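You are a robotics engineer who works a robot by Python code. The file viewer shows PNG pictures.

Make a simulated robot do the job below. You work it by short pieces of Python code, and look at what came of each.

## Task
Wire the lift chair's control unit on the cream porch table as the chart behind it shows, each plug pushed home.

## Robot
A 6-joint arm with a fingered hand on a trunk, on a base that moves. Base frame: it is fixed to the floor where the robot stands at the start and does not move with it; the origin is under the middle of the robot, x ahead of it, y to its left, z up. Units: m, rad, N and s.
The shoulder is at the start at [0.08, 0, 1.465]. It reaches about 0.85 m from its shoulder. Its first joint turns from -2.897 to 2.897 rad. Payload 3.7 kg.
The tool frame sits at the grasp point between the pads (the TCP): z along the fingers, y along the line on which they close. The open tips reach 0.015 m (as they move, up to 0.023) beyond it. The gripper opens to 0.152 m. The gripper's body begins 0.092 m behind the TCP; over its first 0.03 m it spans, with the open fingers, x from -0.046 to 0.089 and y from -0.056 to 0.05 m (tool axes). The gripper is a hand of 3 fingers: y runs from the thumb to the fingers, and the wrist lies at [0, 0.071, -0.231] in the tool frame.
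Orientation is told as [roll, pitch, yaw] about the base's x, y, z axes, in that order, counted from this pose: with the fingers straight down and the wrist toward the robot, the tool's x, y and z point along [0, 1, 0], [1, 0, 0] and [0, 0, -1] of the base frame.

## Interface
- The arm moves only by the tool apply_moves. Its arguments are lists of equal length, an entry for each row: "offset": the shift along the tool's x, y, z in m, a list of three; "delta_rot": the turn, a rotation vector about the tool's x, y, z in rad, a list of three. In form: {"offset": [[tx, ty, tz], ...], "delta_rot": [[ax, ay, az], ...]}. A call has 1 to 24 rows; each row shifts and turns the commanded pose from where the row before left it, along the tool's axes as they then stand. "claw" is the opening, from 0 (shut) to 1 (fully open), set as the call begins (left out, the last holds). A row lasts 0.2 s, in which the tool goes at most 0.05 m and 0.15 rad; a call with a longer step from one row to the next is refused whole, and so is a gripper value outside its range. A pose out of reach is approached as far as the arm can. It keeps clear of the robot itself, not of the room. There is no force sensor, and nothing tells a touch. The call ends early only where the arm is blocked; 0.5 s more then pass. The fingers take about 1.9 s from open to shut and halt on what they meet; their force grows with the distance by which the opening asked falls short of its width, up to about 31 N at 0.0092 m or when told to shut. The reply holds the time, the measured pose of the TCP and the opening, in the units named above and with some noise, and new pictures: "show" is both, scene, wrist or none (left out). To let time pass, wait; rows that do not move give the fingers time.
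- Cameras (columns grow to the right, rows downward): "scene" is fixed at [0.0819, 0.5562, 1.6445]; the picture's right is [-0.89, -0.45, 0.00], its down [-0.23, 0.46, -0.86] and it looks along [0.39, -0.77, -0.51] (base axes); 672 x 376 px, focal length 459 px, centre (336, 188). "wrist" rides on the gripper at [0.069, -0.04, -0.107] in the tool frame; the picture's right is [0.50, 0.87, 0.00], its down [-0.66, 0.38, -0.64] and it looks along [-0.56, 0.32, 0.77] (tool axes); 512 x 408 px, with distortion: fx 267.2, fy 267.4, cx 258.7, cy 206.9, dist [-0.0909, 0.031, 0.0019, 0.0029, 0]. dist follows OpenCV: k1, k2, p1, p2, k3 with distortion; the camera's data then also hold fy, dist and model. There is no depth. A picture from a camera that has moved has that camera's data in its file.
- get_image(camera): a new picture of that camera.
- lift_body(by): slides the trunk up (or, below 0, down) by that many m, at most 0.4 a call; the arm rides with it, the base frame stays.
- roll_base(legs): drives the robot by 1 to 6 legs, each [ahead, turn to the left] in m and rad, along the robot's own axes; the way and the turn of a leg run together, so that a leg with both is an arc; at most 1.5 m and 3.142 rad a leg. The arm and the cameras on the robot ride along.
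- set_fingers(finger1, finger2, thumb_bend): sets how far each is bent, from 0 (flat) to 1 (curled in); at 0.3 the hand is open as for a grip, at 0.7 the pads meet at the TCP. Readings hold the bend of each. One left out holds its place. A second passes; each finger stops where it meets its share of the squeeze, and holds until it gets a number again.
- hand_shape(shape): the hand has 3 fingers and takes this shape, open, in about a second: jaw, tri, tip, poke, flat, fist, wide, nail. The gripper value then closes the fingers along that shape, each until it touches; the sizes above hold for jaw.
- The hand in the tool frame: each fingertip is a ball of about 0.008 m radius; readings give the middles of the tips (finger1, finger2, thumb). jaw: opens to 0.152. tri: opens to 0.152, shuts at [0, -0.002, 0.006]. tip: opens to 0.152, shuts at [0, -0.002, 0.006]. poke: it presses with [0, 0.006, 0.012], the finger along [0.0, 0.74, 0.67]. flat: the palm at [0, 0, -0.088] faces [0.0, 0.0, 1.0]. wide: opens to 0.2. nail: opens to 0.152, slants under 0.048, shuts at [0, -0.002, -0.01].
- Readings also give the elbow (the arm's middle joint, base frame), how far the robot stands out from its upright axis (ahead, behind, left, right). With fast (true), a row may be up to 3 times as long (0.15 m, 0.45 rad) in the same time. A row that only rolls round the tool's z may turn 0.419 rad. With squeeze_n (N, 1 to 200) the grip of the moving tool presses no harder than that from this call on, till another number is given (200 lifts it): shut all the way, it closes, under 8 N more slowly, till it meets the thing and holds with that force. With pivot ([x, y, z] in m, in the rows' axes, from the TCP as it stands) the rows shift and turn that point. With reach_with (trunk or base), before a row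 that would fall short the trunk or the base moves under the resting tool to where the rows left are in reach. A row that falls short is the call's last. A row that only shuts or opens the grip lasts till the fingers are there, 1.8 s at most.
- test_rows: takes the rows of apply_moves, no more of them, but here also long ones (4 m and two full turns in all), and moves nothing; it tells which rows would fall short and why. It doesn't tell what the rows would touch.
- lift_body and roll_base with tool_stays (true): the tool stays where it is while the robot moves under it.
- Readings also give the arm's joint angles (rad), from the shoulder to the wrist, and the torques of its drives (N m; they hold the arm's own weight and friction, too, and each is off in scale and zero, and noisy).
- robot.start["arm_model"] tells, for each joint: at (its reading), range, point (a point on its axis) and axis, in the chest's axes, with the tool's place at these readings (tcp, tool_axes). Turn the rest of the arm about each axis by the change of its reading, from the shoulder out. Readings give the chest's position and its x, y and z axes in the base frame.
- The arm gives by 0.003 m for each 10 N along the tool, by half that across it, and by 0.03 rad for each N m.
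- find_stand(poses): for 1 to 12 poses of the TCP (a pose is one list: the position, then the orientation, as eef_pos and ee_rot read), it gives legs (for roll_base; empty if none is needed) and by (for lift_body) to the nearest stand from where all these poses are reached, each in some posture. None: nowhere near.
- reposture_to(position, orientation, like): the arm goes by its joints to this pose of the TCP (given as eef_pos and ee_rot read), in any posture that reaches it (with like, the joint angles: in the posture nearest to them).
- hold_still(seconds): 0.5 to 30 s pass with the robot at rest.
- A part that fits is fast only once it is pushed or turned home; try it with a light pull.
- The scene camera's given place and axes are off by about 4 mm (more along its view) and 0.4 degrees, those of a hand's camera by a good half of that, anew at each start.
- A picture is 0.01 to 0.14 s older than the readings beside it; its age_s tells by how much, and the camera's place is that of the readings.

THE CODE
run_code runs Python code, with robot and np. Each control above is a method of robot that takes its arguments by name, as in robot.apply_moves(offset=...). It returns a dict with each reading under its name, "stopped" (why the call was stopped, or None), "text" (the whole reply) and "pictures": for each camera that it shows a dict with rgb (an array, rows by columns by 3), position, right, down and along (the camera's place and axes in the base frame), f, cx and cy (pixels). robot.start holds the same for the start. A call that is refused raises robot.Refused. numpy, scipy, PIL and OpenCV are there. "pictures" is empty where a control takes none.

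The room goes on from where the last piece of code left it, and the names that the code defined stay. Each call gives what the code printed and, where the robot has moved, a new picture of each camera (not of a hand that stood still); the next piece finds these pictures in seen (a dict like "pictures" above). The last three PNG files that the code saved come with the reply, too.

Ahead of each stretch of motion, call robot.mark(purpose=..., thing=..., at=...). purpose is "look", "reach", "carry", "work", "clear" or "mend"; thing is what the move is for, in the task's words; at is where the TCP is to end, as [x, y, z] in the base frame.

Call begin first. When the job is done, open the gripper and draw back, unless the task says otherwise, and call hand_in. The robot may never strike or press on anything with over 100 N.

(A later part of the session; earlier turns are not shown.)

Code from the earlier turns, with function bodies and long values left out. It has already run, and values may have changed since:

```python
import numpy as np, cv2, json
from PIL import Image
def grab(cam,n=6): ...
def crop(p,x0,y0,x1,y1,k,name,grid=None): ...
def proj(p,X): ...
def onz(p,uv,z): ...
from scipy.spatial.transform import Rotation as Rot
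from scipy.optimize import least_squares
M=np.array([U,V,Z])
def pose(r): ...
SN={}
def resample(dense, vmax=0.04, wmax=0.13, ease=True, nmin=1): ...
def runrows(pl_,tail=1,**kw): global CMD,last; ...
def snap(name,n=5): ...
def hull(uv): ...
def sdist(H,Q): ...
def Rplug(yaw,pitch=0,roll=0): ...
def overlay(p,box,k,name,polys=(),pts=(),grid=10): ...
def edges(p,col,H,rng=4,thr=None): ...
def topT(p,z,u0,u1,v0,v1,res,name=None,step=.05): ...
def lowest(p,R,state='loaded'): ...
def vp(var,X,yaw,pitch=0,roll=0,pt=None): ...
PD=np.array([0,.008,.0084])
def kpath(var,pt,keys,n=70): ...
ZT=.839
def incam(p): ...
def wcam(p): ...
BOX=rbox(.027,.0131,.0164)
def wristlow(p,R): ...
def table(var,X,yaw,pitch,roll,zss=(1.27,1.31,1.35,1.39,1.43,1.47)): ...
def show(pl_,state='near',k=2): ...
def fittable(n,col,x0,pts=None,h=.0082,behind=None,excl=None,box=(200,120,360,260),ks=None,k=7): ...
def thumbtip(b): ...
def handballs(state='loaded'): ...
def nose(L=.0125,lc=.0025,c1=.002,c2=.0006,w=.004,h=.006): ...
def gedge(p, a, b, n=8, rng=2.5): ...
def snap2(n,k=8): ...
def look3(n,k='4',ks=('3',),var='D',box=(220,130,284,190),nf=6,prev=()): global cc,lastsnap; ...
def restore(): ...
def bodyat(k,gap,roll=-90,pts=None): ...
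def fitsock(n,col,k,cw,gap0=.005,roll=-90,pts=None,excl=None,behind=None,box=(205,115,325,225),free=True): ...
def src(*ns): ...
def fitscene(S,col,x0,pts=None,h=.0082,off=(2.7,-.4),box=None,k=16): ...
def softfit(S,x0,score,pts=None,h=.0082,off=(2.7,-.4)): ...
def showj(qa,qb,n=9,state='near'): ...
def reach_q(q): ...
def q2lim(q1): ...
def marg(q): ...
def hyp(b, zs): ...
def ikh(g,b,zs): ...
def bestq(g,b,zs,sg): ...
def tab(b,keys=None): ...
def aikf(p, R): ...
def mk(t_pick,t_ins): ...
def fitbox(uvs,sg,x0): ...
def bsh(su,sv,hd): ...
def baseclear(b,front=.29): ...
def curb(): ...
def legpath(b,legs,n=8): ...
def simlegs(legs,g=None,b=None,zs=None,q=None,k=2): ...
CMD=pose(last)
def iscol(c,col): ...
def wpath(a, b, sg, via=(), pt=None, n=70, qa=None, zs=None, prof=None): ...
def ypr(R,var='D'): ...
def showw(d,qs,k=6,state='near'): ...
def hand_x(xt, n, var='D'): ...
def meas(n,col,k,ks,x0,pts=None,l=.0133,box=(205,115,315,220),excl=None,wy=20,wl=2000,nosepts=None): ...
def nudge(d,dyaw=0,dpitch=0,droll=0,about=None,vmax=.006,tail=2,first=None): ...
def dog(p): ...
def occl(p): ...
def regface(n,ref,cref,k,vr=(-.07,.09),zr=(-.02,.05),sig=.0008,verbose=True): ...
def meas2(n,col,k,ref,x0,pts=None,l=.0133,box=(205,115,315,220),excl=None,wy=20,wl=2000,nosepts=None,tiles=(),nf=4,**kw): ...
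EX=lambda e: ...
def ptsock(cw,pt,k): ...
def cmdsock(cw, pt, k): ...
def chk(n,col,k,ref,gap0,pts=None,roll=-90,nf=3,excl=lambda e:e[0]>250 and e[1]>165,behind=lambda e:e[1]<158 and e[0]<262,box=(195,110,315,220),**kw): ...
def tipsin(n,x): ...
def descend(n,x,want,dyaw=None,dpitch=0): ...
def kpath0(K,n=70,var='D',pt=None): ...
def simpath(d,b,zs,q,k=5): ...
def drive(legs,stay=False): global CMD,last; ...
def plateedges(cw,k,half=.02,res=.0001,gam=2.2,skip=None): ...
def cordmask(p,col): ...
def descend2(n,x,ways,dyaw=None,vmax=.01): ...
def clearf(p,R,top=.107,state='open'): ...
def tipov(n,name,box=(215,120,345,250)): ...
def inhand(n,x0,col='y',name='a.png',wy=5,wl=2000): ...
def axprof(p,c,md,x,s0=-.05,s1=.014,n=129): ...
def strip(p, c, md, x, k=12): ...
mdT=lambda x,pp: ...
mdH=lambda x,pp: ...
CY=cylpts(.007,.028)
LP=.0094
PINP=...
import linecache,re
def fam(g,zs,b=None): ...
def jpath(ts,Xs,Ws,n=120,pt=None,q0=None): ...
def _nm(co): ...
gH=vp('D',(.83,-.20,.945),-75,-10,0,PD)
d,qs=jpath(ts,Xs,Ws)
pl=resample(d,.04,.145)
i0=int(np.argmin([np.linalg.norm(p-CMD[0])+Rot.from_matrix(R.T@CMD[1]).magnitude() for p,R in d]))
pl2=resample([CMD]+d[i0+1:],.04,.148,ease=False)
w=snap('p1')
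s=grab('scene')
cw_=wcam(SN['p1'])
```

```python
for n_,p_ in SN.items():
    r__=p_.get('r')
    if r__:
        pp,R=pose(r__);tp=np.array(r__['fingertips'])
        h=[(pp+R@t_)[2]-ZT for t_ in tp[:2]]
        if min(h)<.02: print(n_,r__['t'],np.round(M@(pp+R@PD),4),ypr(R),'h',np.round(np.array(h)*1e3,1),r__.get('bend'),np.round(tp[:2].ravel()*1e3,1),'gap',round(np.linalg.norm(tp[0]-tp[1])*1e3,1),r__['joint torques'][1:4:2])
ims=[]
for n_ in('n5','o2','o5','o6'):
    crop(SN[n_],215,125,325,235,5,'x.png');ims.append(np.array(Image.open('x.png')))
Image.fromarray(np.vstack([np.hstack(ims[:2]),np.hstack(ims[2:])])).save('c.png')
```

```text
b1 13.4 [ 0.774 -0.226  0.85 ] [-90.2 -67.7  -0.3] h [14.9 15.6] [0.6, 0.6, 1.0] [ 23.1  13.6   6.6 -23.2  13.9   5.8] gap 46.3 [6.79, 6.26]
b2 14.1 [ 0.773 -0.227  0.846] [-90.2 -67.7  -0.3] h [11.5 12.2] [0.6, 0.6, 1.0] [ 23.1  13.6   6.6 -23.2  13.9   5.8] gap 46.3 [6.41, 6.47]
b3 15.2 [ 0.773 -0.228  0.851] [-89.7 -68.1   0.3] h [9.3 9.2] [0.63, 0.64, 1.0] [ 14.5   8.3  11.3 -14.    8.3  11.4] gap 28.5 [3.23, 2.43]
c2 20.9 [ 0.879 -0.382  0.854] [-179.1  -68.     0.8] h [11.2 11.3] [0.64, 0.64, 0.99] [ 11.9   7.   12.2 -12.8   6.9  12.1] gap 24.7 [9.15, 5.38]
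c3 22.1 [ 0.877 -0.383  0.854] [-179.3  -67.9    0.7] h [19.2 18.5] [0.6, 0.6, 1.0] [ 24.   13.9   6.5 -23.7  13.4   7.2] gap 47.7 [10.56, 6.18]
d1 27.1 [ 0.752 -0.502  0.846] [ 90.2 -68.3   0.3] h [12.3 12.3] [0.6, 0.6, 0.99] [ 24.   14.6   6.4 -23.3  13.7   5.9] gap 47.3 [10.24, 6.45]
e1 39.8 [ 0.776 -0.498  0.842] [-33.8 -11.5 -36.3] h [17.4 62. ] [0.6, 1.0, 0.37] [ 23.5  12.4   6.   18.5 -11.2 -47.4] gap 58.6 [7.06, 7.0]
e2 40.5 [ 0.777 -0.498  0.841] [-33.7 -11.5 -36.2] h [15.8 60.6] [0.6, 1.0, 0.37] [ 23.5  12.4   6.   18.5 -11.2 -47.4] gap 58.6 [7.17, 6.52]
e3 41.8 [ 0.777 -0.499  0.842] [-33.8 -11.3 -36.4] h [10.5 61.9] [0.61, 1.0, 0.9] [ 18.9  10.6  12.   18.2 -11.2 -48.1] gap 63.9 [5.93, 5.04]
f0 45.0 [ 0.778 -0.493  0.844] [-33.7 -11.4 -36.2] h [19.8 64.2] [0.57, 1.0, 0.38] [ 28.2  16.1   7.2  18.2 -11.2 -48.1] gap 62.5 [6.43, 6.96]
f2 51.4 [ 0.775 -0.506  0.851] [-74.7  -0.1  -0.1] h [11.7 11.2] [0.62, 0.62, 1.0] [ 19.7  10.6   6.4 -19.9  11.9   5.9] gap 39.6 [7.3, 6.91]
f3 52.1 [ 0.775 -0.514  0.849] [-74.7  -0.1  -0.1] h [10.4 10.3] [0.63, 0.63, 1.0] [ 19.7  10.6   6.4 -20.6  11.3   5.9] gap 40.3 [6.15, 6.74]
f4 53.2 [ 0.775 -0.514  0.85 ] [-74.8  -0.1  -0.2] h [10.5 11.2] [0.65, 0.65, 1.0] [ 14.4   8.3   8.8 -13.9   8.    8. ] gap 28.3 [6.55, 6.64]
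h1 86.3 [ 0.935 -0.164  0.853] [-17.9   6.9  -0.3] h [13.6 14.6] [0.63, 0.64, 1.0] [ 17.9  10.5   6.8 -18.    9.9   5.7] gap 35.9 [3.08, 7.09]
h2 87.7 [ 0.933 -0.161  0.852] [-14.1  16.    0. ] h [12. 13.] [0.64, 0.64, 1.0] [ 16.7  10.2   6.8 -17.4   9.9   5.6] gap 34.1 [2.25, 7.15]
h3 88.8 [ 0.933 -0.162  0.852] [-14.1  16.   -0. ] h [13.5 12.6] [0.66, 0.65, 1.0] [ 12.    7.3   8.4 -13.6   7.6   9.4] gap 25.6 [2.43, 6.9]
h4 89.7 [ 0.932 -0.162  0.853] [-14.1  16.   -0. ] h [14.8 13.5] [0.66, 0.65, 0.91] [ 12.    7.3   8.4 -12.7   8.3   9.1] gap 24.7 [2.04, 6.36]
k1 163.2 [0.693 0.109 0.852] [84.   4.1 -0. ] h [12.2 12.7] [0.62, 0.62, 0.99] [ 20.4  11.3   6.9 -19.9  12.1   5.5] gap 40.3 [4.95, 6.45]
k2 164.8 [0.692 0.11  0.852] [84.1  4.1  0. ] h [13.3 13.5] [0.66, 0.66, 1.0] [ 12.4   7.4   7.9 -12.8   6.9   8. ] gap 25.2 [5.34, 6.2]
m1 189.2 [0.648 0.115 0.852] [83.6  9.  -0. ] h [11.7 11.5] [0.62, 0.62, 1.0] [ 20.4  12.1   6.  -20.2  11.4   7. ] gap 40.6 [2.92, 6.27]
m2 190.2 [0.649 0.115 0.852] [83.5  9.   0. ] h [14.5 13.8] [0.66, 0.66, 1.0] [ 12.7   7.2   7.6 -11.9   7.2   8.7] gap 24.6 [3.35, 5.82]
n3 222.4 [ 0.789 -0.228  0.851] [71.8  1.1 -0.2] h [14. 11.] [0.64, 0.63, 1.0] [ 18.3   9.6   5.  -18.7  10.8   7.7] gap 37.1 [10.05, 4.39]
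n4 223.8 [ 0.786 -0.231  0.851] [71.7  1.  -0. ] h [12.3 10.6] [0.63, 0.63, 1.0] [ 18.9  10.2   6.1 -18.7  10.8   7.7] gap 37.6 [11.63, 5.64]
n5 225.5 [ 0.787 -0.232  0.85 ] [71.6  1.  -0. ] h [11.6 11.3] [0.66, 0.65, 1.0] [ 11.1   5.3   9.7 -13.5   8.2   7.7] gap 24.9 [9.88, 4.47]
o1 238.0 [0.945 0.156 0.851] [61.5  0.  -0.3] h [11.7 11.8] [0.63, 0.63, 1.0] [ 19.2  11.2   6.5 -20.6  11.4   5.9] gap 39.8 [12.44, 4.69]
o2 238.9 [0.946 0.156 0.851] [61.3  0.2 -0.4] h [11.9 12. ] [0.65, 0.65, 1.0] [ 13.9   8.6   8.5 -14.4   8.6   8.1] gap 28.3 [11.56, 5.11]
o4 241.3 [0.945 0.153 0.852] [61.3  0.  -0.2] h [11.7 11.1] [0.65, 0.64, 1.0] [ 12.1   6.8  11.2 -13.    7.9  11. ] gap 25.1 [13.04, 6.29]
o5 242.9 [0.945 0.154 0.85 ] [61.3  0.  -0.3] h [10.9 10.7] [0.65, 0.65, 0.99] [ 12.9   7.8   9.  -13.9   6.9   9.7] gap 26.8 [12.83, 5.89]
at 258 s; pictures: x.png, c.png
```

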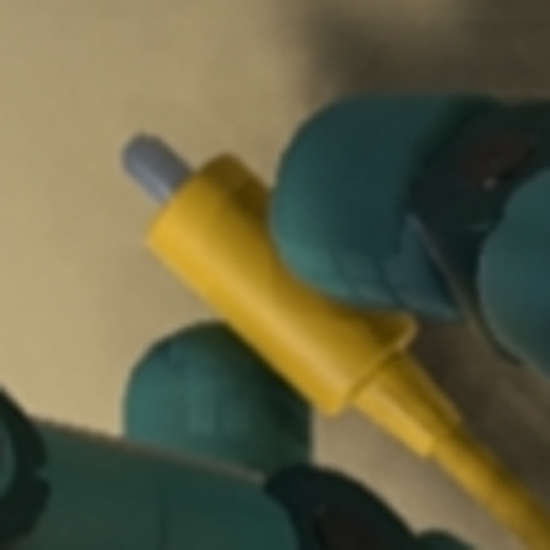

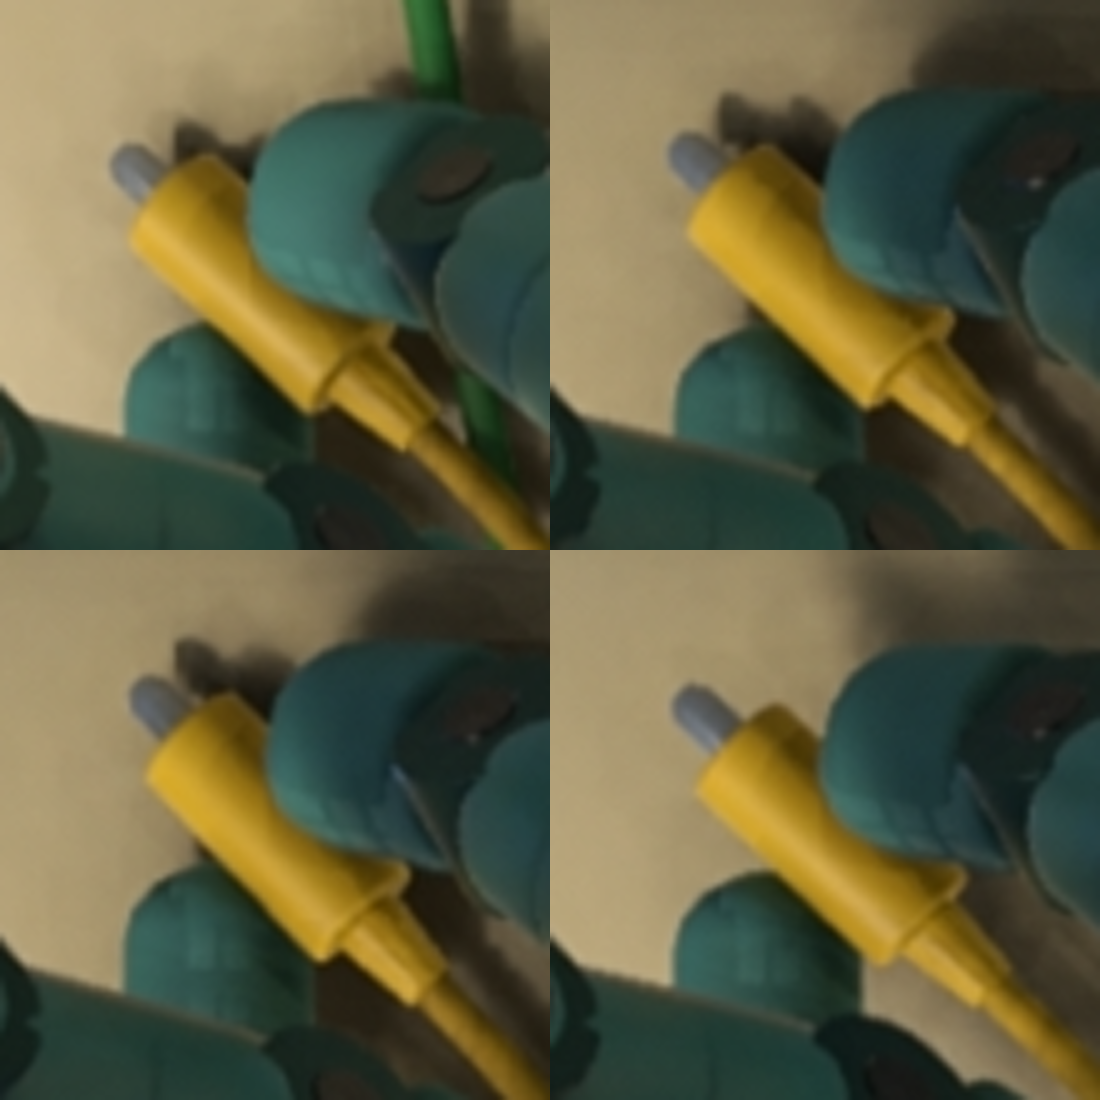

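```python
L_=[n_ for n_,p_ in SN.items() if p_.get('r') and 50<p_['r']['t']<75];print(L_)
for n_ in L_:
    r__=SN[n_]['r'];pp,R=pose(r__);tp=np.array(r__['fingertips'])
    print(n_,r__['t'],np.round(M@(pp+R@PD),4),ypr(R),r__.get('bend'),np.round(tp[:2].ravel()*1e3,1),'gap',round(np.linalg.norm(tp[0]-tp[1])*1e3,1))
ims=[]
for n_ in (L_[2:6]+['o2','o3','o4','o6'])[:8]:
    crop(SN[n_],215,125,325,235,4,'x.png');im_=np.array(Image.open('x.png'));cv2.putText(im_,n_,(5,25),0,.8,(255,0,255),2);ims.append(im_)
while len(ims)<8: ims.append(ims[-1]*0)
Image.fromarray(np.vstack([np.hstack(ims[:4]),np.hstack(ims[4:])])).save('c.png')
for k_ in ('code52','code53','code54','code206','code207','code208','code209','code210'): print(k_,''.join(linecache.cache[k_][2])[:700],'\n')
```

```text
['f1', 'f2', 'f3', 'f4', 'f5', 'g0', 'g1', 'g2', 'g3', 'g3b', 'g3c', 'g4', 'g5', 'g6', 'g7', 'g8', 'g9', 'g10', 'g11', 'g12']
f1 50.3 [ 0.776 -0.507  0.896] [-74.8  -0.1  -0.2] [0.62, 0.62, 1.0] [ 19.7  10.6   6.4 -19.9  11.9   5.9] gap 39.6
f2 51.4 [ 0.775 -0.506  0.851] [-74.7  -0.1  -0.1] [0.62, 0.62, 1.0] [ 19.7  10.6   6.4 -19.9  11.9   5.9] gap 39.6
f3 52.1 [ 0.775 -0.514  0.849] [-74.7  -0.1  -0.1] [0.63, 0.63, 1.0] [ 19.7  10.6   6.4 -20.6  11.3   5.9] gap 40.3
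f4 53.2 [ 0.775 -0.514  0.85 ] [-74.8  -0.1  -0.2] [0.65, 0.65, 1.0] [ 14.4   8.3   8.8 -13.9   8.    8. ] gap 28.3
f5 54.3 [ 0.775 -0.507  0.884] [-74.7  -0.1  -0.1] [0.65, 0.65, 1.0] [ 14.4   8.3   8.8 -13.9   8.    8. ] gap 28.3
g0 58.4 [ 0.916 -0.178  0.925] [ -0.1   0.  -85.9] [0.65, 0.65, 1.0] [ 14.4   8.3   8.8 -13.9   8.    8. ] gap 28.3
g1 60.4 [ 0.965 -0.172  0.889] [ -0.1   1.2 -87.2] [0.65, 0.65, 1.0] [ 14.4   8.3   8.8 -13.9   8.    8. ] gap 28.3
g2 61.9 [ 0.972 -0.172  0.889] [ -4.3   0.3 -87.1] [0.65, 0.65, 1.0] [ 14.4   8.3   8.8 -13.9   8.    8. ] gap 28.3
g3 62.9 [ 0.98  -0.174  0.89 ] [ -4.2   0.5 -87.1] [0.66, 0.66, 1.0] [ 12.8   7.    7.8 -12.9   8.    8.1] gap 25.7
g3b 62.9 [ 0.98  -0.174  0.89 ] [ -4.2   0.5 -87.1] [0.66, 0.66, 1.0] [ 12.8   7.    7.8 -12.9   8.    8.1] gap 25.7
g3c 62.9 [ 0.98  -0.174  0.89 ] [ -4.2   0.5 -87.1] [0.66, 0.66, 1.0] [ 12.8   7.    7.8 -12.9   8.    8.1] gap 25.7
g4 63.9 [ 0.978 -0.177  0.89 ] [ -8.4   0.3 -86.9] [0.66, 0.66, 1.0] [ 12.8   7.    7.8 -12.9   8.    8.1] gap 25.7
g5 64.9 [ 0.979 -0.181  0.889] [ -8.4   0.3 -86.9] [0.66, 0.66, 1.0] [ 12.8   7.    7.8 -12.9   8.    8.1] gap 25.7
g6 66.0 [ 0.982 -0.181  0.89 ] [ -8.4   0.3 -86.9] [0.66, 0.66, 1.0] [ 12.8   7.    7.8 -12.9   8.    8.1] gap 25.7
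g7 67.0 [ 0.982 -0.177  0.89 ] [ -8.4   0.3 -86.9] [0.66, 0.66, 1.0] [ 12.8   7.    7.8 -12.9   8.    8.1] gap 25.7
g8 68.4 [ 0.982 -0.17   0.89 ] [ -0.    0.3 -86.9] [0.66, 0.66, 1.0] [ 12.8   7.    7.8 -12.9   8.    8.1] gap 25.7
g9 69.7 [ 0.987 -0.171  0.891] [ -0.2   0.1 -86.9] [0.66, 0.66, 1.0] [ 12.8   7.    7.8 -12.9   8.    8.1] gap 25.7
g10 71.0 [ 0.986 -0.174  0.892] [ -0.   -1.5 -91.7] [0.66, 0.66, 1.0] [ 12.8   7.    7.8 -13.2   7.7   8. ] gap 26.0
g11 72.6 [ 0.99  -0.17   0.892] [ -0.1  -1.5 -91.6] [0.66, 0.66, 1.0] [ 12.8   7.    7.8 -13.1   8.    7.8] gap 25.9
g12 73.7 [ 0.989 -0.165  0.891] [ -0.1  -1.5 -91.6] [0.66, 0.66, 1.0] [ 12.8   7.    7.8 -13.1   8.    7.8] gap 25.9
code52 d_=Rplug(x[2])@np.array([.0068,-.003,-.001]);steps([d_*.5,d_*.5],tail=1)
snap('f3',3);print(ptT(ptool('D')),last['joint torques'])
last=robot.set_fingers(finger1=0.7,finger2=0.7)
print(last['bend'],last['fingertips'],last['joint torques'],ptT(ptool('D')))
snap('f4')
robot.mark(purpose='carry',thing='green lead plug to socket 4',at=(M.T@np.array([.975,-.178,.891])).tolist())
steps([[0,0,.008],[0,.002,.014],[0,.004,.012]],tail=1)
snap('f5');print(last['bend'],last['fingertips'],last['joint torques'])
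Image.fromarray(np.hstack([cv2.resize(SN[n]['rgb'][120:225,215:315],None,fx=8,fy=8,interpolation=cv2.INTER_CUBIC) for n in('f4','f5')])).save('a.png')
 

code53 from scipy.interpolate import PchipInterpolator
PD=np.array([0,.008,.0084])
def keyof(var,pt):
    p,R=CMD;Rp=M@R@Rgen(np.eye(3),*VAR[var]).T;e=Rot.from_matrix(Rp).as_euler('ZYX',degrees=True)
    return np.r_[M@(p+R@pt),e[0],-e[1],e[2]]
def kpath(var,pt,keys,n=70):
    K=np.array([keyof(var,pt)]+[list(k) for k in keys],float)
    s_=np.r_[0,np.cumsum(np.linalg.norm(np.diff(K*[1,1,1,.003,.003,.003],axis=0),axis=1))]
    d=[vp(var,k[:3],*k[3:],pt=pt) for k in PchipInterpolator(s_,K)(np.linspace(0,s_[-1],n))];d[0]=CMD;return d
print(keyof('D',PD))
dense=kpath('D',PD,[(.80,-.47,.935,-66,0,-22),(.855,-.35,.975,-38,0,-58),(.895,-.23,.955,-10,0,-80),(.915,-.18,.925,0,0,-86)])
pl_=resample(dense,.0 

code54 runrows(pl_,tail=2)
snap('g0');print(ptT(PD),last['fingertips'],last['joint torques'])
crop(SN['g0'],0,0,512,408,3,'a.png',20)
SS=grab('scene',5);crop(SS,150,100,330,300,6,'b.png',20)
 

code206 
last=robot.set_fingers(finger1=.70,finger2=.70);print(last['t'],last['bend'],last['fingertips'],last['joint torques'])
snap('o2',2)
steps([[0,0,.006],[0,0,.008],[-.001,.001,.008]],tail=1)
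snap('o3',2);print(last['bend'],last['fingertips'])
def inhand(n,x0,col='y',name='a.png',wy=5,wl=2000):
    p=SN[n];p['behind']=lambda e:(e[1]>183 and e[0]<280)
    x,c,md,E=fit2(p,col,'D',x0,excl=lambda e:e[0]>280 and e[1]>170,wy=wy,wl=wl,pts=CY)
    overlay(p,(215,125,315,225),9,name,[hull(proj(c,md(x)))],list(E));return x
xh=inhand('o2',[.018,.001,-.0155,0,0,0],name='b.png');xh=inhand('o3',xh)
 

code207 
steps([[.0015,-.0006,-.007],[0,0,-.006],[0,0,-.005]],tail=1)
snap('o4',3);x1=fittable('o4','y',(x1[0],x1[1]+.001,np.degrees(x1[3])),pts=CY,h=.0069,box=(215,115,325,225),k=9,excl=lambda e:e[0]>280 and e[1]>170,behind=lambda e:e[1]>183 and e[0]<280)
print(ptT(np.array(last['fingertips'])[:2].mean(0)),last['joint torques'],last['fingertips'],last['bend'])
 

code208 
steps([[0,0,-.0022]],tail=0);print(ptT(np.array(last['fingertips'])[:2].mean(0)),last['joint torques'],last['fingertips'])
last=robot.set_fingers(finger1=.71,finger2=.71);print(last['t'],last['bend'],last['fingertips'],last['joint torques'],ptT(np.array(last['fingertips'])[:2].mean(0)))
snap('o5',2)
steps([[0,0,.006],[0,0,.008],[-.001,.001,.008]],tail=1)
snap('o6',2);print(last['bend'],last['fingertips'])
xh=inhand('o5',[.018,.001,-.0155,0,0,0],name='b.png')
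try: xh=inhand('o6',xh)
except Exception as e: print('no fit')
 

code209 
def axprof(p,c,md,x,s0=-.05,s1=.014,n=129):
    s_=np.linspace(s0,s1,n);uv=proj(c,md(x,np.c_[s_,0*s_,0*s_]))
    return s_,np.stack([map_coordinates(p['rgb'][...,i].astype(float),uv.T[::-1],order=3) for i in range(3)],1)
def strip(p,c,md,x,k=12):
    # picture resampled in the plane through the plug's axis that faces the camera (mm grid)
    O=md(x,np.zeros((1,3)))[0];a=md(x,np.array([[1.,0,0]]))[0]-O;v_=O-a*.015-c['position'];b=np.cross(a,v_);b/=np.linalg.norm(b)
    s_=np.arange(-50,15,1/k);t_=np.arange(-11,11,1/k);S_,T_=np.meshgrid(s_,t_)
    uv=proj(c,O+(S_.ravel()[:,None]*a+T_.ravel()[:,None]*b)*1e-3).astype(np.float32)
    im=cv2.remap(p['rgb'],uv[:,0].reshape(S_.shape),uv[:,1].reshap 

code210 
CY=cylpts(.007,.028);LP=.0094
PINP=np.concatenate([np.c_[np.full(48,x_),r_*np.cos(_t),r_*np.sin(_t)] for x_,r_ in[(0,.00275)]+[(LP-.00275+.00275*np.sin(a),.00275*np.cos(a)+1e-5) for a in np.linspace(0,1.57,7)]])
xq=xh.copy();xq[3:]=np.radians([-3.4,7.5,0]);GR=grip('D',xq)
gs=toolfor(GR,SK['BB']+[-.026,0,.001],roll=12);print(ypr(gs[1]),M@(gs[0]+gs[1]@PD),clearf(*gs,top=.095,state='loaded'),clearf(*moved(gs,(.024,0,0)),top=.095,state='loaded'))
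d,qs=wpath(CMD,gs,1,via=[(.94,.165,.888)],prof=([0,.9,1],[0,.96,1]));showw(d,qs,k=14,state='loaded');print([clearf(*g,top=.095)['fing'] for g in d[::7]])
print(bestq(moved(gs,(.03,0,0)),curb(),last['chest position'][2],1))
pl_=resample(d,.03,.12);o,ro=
at 258 s; pictures: x.png, c.png
```

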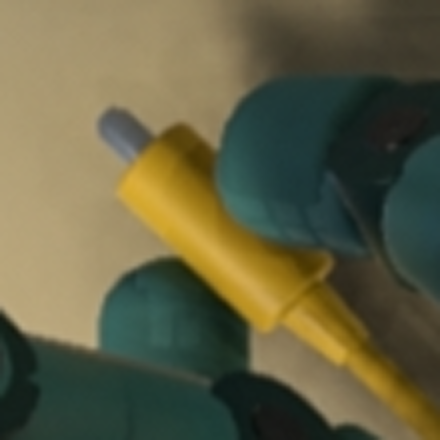

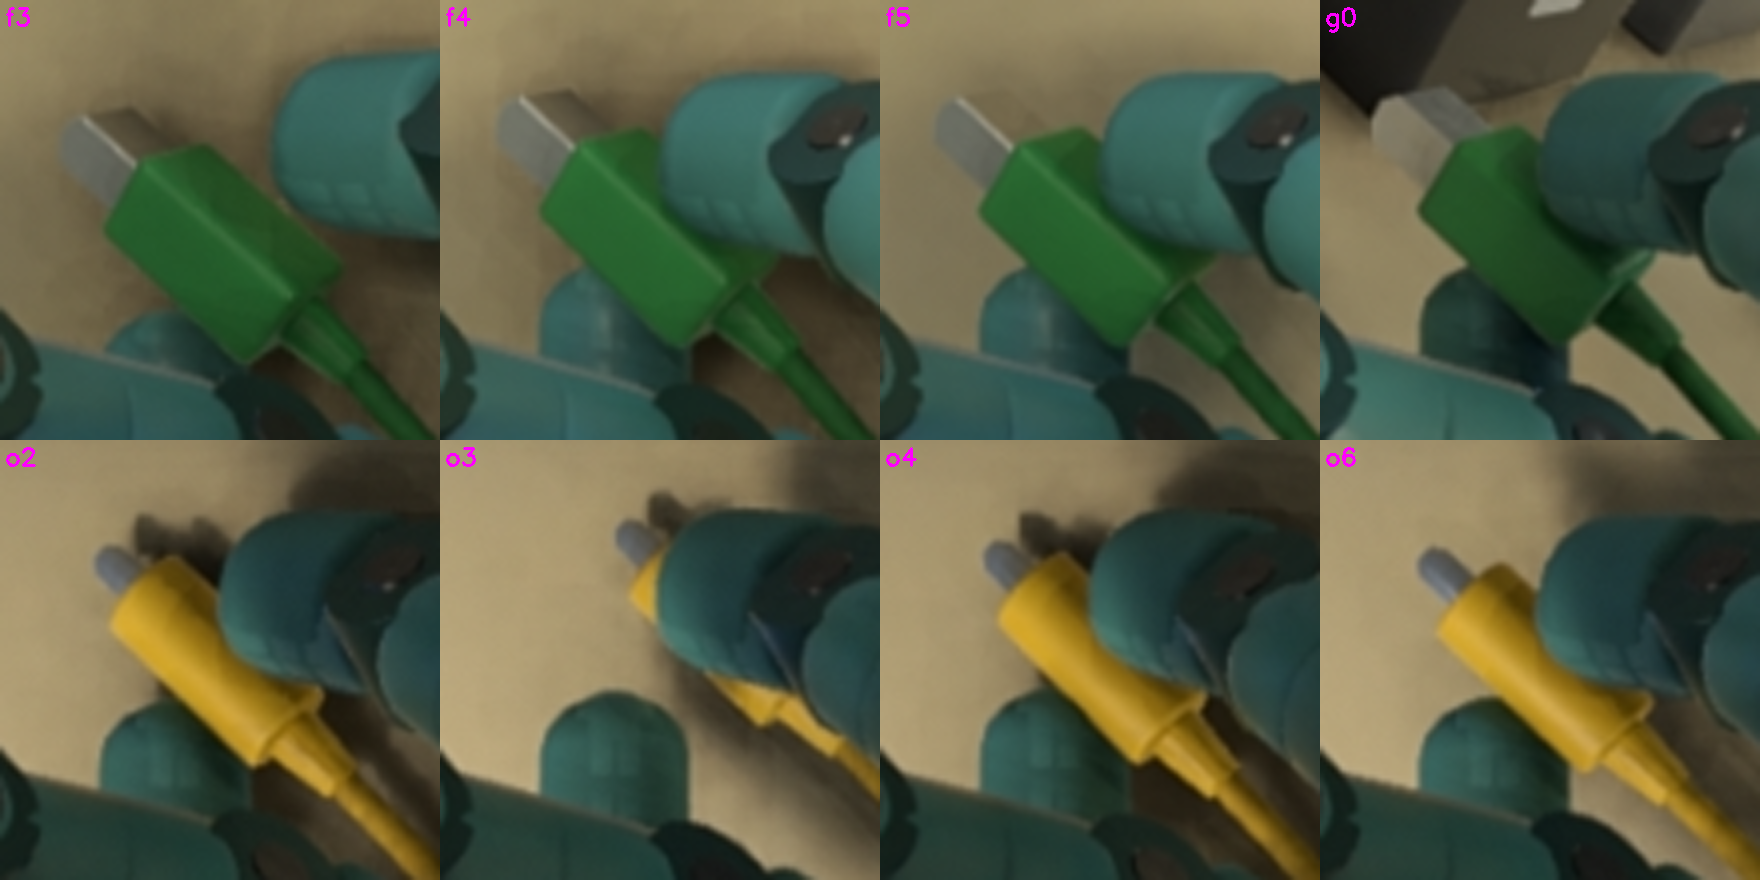

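```python
L_=[n_ for n_,p_ in SN.items() if p_.get('r') and 8<p_['r']['t']<28];print(L_)
ims=[]
for n_ in L_:
    r__=SN[n_]['r'];pp,R=pose(r__);tp=np.array(r__['fingertips'])
    print(n_,r__['t'],np.round(M@(pp+R@PD),4),ypr(R,'C'),r__.get('bend'),np.round(tp[:2].ravel()*1e3,1),'gap',round(np.linalg.norm(tp[0]-tp[1])*1e3,1),r__['joint angles'],r__['joint torques'])
for n_ in [n_ for n_ in L_ if n_ in('b2','b3','b4','c0','c1','c2')][:6]:
    crop(SN[n_],220,120,370,270,4,'x.png');im_=np.array(Image.open('x.png'));cv2.putText(im_,n_,(5,25),0,.8,(255,0,255),2);ims.append(im_)
while len(ims)<6: ims.append(ims[-1]*0)
Image.fromarray(np.vstack([np.hstack(ims[:3]),np.hstack(ims[3:])])).save('c.png')
print(BOX.min(0),BOX.max(0))
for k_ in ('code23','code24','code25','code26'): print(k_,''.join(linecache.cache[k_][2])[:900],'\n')
```

```text
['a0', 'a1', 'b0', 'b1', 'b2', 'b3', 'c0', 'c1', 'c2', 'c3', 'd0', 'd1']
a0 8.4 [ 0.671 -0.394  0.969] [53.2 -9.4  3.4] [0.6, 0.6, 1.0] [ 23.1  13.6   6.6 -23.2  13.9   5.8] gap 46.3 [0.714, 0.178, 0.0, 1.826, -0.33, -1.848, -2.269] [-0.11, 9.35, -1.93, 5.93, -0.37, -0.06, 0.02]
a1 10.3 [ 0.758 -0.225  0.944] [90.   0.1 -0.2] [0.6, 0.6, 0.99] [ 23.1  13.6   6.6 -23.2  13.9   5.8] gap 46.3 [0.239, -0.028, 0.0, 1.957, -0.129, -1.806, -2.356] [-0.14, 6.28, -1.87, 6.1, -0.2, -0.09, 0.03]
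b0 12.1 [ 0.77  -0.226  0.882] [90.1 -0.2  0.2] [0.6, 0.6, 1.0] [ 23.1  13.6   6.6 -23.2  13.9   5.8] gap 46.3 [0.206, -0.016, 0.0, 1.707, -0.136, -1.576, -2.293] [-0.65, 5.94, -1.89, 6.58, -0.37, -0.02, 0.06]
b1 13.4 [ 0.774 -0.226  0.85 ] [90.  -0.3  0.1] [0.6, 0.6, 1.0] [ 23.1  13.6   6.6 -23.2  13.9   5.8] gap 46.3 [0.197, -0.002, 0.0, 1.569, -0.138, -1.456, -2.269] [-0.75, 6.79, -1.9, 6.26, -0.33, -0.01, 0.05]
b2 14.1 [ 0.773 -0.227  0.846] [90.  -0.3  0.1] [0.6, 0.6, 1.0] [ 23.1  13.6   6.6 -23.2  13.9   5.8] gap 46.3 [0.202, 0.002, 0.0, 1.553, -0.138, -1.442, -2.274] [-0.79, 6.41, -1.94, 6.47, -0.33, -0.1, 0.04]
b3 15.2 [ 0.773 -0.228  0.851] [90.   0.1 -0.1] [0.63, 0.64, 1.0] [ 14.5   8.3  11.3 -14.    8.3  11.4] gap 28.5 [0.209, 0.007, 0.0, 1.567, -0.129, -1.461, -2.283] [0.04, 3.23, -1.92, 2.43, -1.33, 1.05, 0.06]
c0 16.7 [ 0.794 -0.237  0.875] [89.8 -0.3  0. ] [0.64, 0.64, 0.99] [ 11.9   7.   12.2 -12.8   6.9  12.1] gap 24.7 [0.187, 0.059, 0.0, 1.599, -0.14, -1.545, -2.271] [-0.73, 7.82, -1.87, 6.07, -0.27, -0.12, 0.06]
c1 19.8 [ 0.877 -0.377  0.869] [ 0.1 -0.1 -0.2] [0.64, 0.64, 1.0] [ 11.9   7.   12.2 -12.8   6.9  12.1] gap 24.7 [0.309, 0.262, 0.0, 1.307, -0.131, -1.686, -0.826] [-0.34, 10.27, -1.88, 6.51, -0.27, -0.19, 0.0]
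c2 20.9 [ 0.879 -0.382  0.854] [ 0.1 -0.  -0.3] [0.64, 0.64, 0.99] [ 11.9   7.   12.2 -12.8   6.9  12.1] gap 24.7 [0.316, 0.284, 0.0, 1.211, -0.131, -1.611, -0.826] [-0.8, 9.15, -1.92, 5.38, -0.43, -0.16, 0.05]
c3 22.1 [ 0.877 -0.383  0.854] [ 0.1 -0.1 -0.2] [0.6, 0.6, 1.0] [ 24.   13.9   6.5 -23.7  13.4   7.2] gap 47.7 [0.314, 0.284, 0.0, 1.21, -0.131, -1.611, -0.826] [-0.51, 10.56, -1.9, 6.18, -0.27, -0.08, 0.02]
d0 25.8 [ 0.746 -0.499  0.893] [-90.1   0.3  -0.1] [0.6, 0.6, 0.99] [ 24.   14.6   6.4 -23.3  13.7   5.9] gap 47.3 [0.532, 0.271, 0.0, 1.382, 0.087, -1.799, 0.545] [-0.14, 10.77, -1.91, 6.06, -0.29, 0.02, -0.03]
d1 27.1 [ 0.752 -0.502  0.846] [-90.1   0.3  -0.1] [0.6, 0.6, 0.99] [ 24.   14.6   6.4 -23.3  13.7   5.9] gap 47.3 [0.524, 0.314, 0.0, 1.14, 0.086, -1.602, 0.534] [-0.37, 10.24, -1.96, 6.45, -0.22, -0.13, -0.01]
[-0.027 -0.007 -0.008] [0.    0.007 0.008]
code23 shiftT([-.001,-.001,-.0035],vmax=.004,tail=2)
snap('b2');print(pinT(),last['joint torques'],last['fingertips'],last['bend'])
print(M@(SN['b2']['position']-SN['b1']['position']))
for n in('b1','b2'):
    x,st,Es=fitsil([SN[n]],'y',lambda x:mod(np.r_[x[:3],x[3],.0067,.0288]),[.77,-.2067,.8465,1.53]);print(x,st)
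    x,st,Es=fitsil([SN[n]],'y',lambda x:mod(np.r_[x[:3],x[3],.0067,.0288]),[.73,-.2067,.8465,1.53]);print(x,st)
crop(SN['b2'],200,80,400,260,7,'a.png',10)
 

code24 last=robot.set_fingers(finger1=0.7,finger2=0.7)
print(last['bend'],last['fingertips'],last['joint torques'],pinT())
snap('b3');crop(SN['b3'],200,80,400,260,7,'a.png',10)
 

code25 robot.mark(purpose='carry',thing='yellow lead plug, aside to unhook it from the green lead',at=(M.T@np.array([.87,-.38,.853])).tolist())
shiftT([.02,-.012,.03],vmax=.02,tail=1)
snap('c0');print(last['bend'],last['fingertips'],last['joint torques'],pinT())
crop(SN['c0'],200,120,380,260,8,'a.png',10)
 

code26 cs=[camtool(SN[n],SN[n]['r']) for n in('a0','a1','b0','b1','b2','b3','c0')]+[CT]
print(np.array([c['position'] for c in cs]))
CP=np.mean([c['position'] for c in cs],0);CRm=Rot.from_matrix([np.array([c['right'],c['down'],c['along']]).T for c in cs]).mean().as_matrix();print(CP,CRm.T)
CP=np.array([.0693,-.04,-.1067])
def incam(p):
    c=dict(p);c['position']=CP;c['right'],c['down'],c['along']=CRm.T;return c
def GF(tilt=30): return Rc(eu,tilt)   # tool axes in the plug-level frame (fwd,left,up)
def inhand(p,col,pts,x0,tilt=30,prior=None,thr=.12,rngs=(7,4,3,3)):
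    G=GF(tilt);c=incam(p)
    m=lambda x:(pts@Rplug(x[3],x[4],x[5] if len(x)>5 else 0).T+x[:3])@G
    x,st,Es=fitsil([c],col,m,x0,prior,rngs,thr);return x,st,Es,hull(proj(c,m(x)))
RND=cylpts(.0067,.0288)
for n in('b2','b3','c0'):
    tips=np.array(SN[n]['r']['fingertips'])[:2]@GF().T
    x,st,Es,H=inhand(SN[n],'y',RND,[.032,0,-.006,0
at 258 s; pictures: x.png, c.png
```

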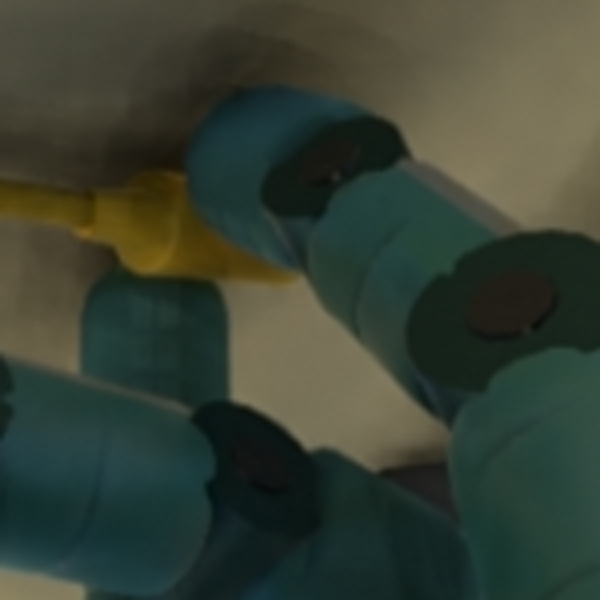

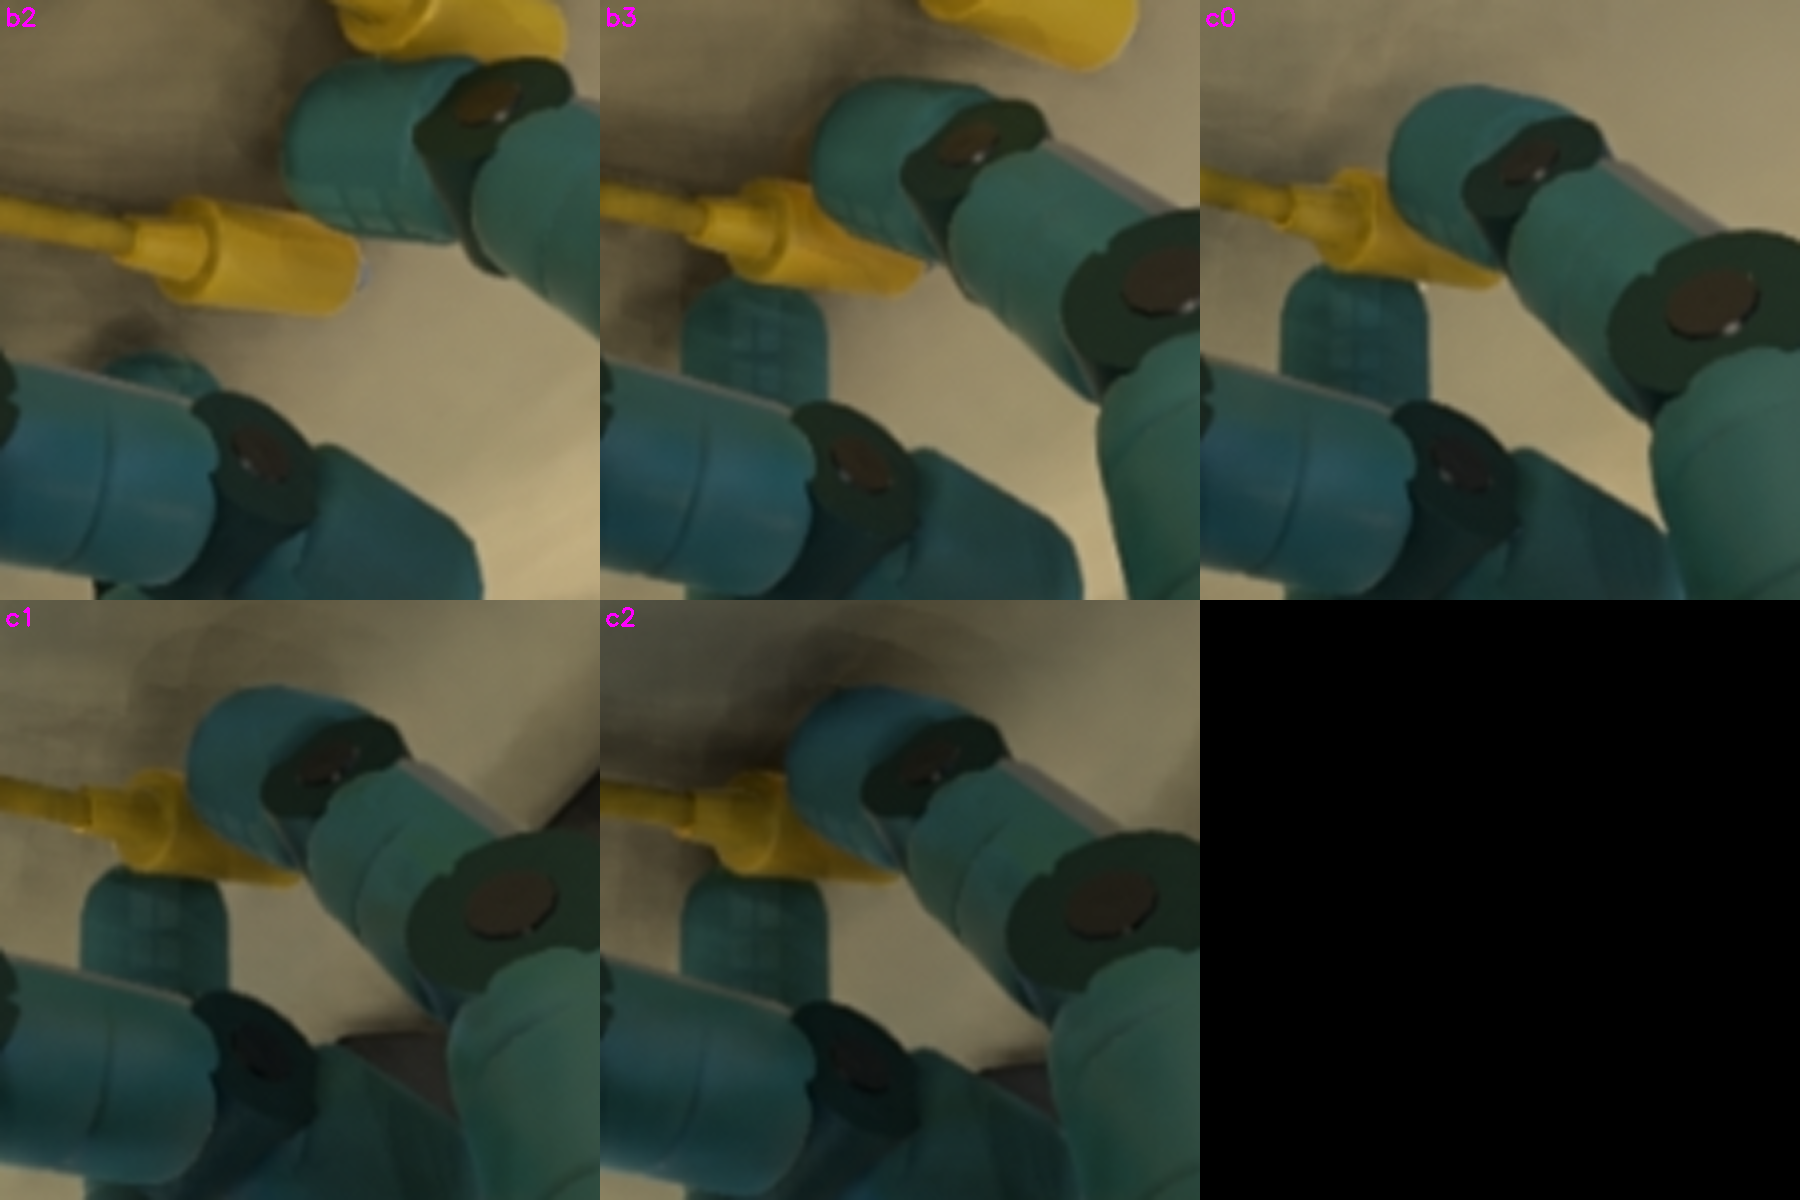

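```python
x1=fittable('p1','y',(.833,-.264,-90),pts=CY,h=.007,box=(240,70,330,160),k=9,excl=lambda e:e[0]>280 and e[1]>116 and e[1]-116>(293-e[0])*.6)
Xp=x1[:3]+Rplug(x1[3])@[-.0175,0,0]
gA=vp('D',Xp+[0,0,.024],np.degrees(x1[3]),-13,0,PD);gB=vp('D',Xp+[0,0,.005],np.degrees(x1[3]),-13,0,PD)
d=kpath('D',PD,[(Xp[0],Xp[1]+.012,.90,-84,-12.5,0),tuple(Xp+[0,0,.024])+(np.degrees(x1[3]),-13,0)])
pl=resample(d,.03,.1);show(pl,'open',1);print(bestq(gB,curb(),1.308,-1),lowest(*gB,'near'))
```

```text
front [ 0.836 -0.266  0.838] yaw -89.7 70 0.37
tips in plug frame [[-60.6, -19.0, 109.5], [-66.7, 4.5, 109.7], [-105.6, -18.4, 142.7]]
margin 0.20684677721269007 6
[ 1.14  0.43  1.72 -1.26 -1.8  -2.11] [ 0.83  -0.2    0.945] {'f': 97, 'b': 177, 'c': 216, 'w': 203} {'fing': 9, 'thumb': 9, 'b': 9, 'c': 9, 'w': 9}
[ 1.17  0.44  1.68 -1.24 -1.8  -2.08] [ 0.832 -0.209  0.937] {'f': 89, 'b': 169, 'c': 208, 'w': 196} {'fing': 9, 'thumb': 9, 'b': 9, 'c': 9, 'w': 9}
[ 1.21  0.45  1.61 -1.22 -1.8  -2.  ] [ 0.835 -0.225  0.92 ] {'f': 71, 'b': 153, 'c': 190, 'w': 179} {'fing': 9, 'thumb': 9, 'b': 9, 'c': 9, 'w': 9}
[ 1.25  0.46  1.51 -1.2  -1.8  -1.9 ] [ 0.836 -0.238  0.897] {'f': 48, 'b': 131, 'c': 167, 'w': 157} {'fing': 9, 'thumb': 9, 'b': 9, 'c': 9, 'w': 9}
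[ 1.27  0.47  1.41 -1.18 -1.8  -1.8 ] [ 0.836 -0.246  0.874] {'f': 26, 'b': 108, 'c': 145, 'w': 135} {'fing': 9, 'thumb': 9, 'b': 9, 'c': 9, 'w': 9}
[ 1.28  0.47  1.35 -1.17 -1.8  -1.75] [ 0.836 -0.248  0.862] {'f': 14, 'b': 96, 'c': 133, 'w': 123} {'fing': 9, 'thumb': 9, 'b': 9, 'c': 9, 'w': 9}
[ 1.28  0.47  1.35 -1.17 -1.8  -1.75] [ 0.836 -0.248  0.862] {'f': 14, 'b': 96, 'c': 133, 'w': 123} {'fing': 9, 'thumb': 9, 'b': 9, 'c': 9, 'w': 9}
max dq [0.048 0.01  0.    0.102 0.026 0.002 0.102]
(np.float64(0.23323405879861148), array([ 1.282,  0.468,  0.   ,  1.289, -1.159, -1.774, -1.684])) {'f': np.float64(-0.003230595286893956), 'b': np.float64(0.0774255451098822), 'c': np.float64(0.11399536259609544), 'w': np.float64(0.10389390597612325)}
at 258 s; pictures: a.png
```

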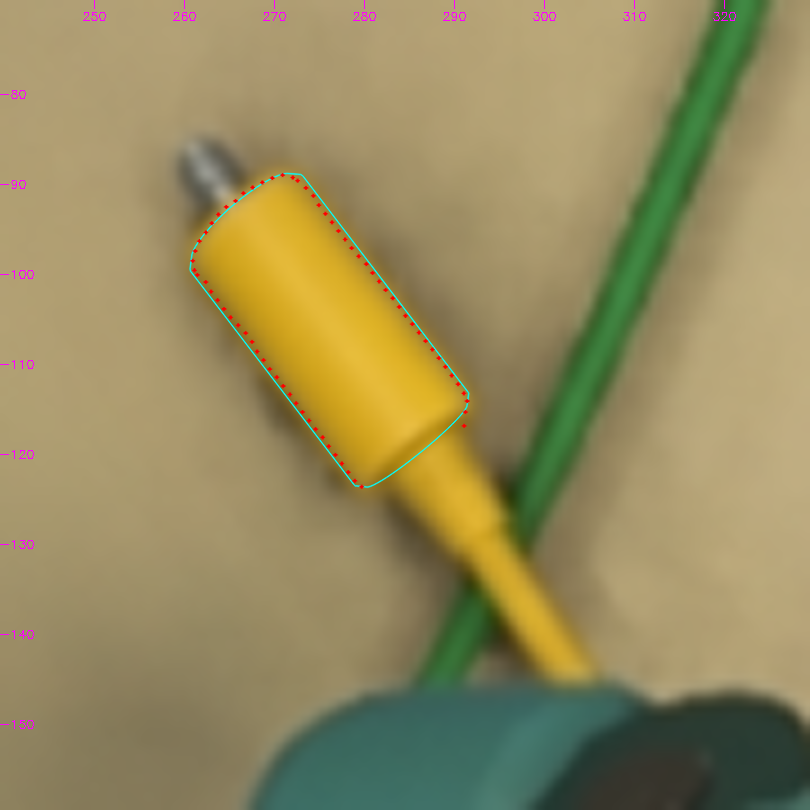

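```python
def fitround(n,col,x0,h=.007,behind=None,excl=None,box=(215,115,325,225),k=8,name='a.png',cw=None):
    p=SN[n];c=wcam(p) if cw is None else cw;c['behind']=behind or (lambda e:False)
    md=lambda y:(CY@Rplug(y[2]).T+[y[0],y[1],ZT+h])@M
    y=np.array([x0[0],x0[1],np.radians(x0[2]),0.])
    for rng in (9,6,4,3,3):
        E=edges(c,col,hull(proj(c,md(y))),rng)
        if excl: E=np.array([e for e in E if not excl(e)])
        o=least_squares(lambda y:np.r_[sdist(hull(proj(c,md(y))),E)-y[3],y[3]*.5],y,loss='soft_l1',f_scale=.5,x_scale='jac');y=o.x
    x=np.array([y[0],y[1],ZT+h,y[2]])
    print('front',np.round(x[:3],4),'yaw',round(np.degrees(x[3]),1),len(E),round(np.median(np.abs(o.fun)),2),'bias',round(y[3],2),'tips',np.round(tipsin(n,x)*1e3,1))
    overlay(c,box,k,name,[hull(proj(c,md(y)))],list(E));return x
x1=fitround('p1','y',(.833,-.264,-90),box=(240,70,330,160),excl=lambda e:e[0]>280 and e[1]>116 and e[1]-116>(293-e[0])*.6)
Xp=x1[:3]+Rplug(x1[3])@[-.0175,0,0];yw1=np.degrees(x1[3])
robot.mark(purpose='reach',thing='yellow lead plug for socket 1',at=(M.T@(Xp+[0,0,.005])).tolist())
last=robot.set_fingers(finger1=.63,finger2=.63);print(last['bend'],last['fingertips'])
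d=kpath('D',PD,[(Xp[0],Xp[1]+.012,.905,-84,-12.5,0),tuple(Xp+[0,0,.022])+(yw1,-13,0)])
runrows(resample(d,.03,.1),tail=1)
snap('p2',4);x2=fitround('p2','y',(x1[0],x1[1],yw1),excl=lambda e:e[0]>278 and e[1]>160,behind=lambda e:e[1]>183 and e[0]<280)
```

```text
front [ 0.833 -0.265  0.846] yaw -89.4 72 0.1 bias -0.7 tips [-62.2  -4.5 101.6]
[0.63, 0.63, 0.99] [[0.0189, 0.0113, 0.0059], [-0.0176, 0.0106, 0.0061], [-0.0001, 0.0294, -0.0401]]
t 260.3 err mm(uvz) [-1.1 -2.3 -0.2] rot deg [-0.04 -0.21 -0.03] q [1.281, 0.459, 0.0, 1.4, -1.18, -1.808, -1.777]
front [ 0.835 -0.265  0.846] yaw -91.1 52 0.11 bias -0.34 tips [-18.6  -3.6  22.9]
at 260 s; pictures: scene, wrist, a.png
```

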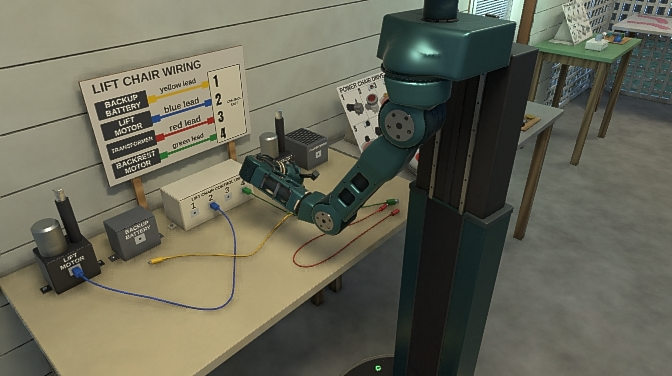

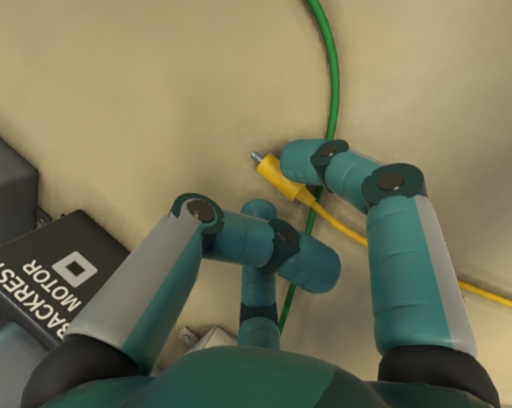

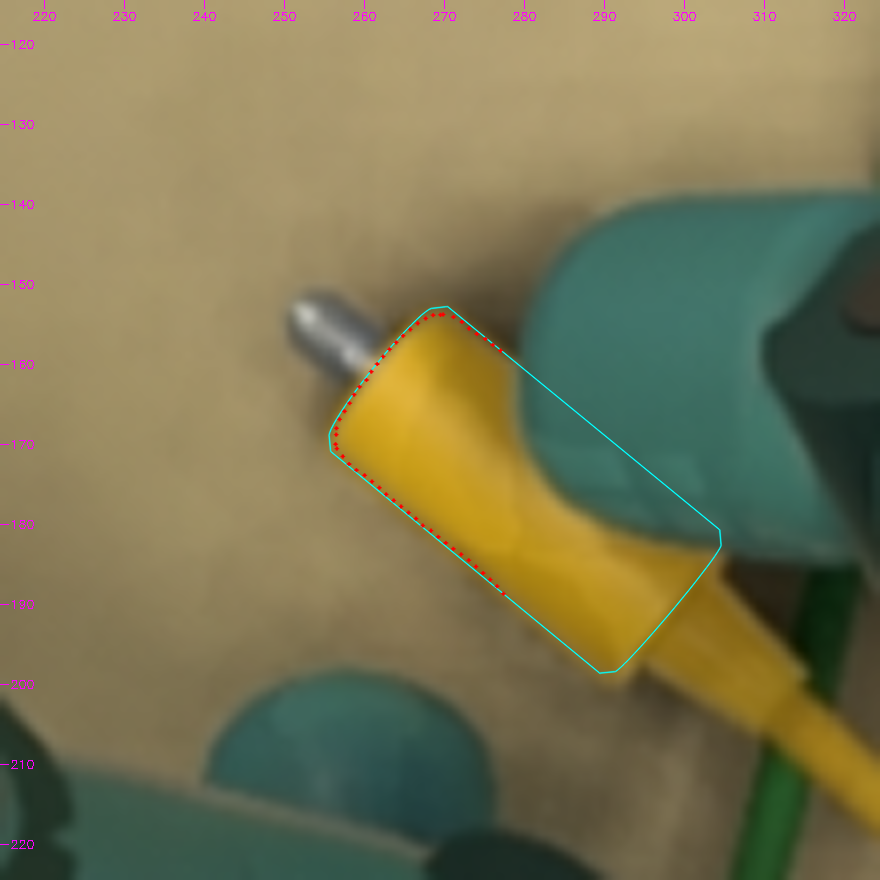

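```python
def fit2v(ns,col,x,excls,behinds,sz=.004,sp=8,bias=-.45):
    cs_=[wcam(SN[n]) for n in ns]
    for c__,b_ in zip(cs_,behinds): c__['behind']=b_ or (lambda e:False)
    md=lambda y:(CY@Rplug(y[3],y[4]).T+y[:3])@M
    y=np.r_[x[:4],0,0,0,0]
    sh=lambda y,i:(M.T@y[5:8])*(i==0)
    for rng in(5,4,3,3):
        Es=[np.array([e for e in edges(c__,col,hull(proj(c__,md(y)+sh(y,i))),rng) if not ex(e)]) for i,(c__,ex) in enumerate(zip(cs_,excls))]
        f=lambda y:np.concatenate([(sdist(hull(proj(c__,md(y)+sh(y,i))),E)-bias)*.7 for i,(c__,E) in enumerate(zip(cs_,Es))]+[[(y[2]-ZT-.007)/sz,np.degrees(y[4])/sp],y[5:8]/.0007])
        o=least_squares(f,y,loss='soft_l1',f_scale=1,x_scale='jac');y=o.x
    print('front',np.round(y[:3],4),'h',round((y[2]-ZT)*1e3,1),'yaw,pitch',np.degrees(y[3:5]),'shift',y[5:8]*1e3,round(o.cost,2))
    for i,(c__,E) in enumerate(zip(cs_,Es)):
        H=hull(proj(c__,md(y)+sh(y,i)));m=H.mean(0);overlay(c__,(m[0]-45,m[1]-45,m[0]+45,m[1]+45),9,'ab'[i]+'.png',[H],list(E))
    return y
ex1=lambda e:(e[0]>281 and e[1]>116 and e[0]<292)
ex2=lambda e:(e[0]>278 and e[1]<186 and e[0]<306 and e[1]-186<0) or (e[0]>294 and e[1]>188)
y_=fit2v(['p1','p2'],'y',x2,[ex1,ex2],[None,lambda e:e[1]>196 and e[0]<276])
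```

```text
front [ 0.834 -0.264  0.847] h 8.0 yaw,pitch [-86.82   -8.707] shift [-1.018  0.115 -0.489] 4.87
at 260 s; pictures: a.png, b.png
```

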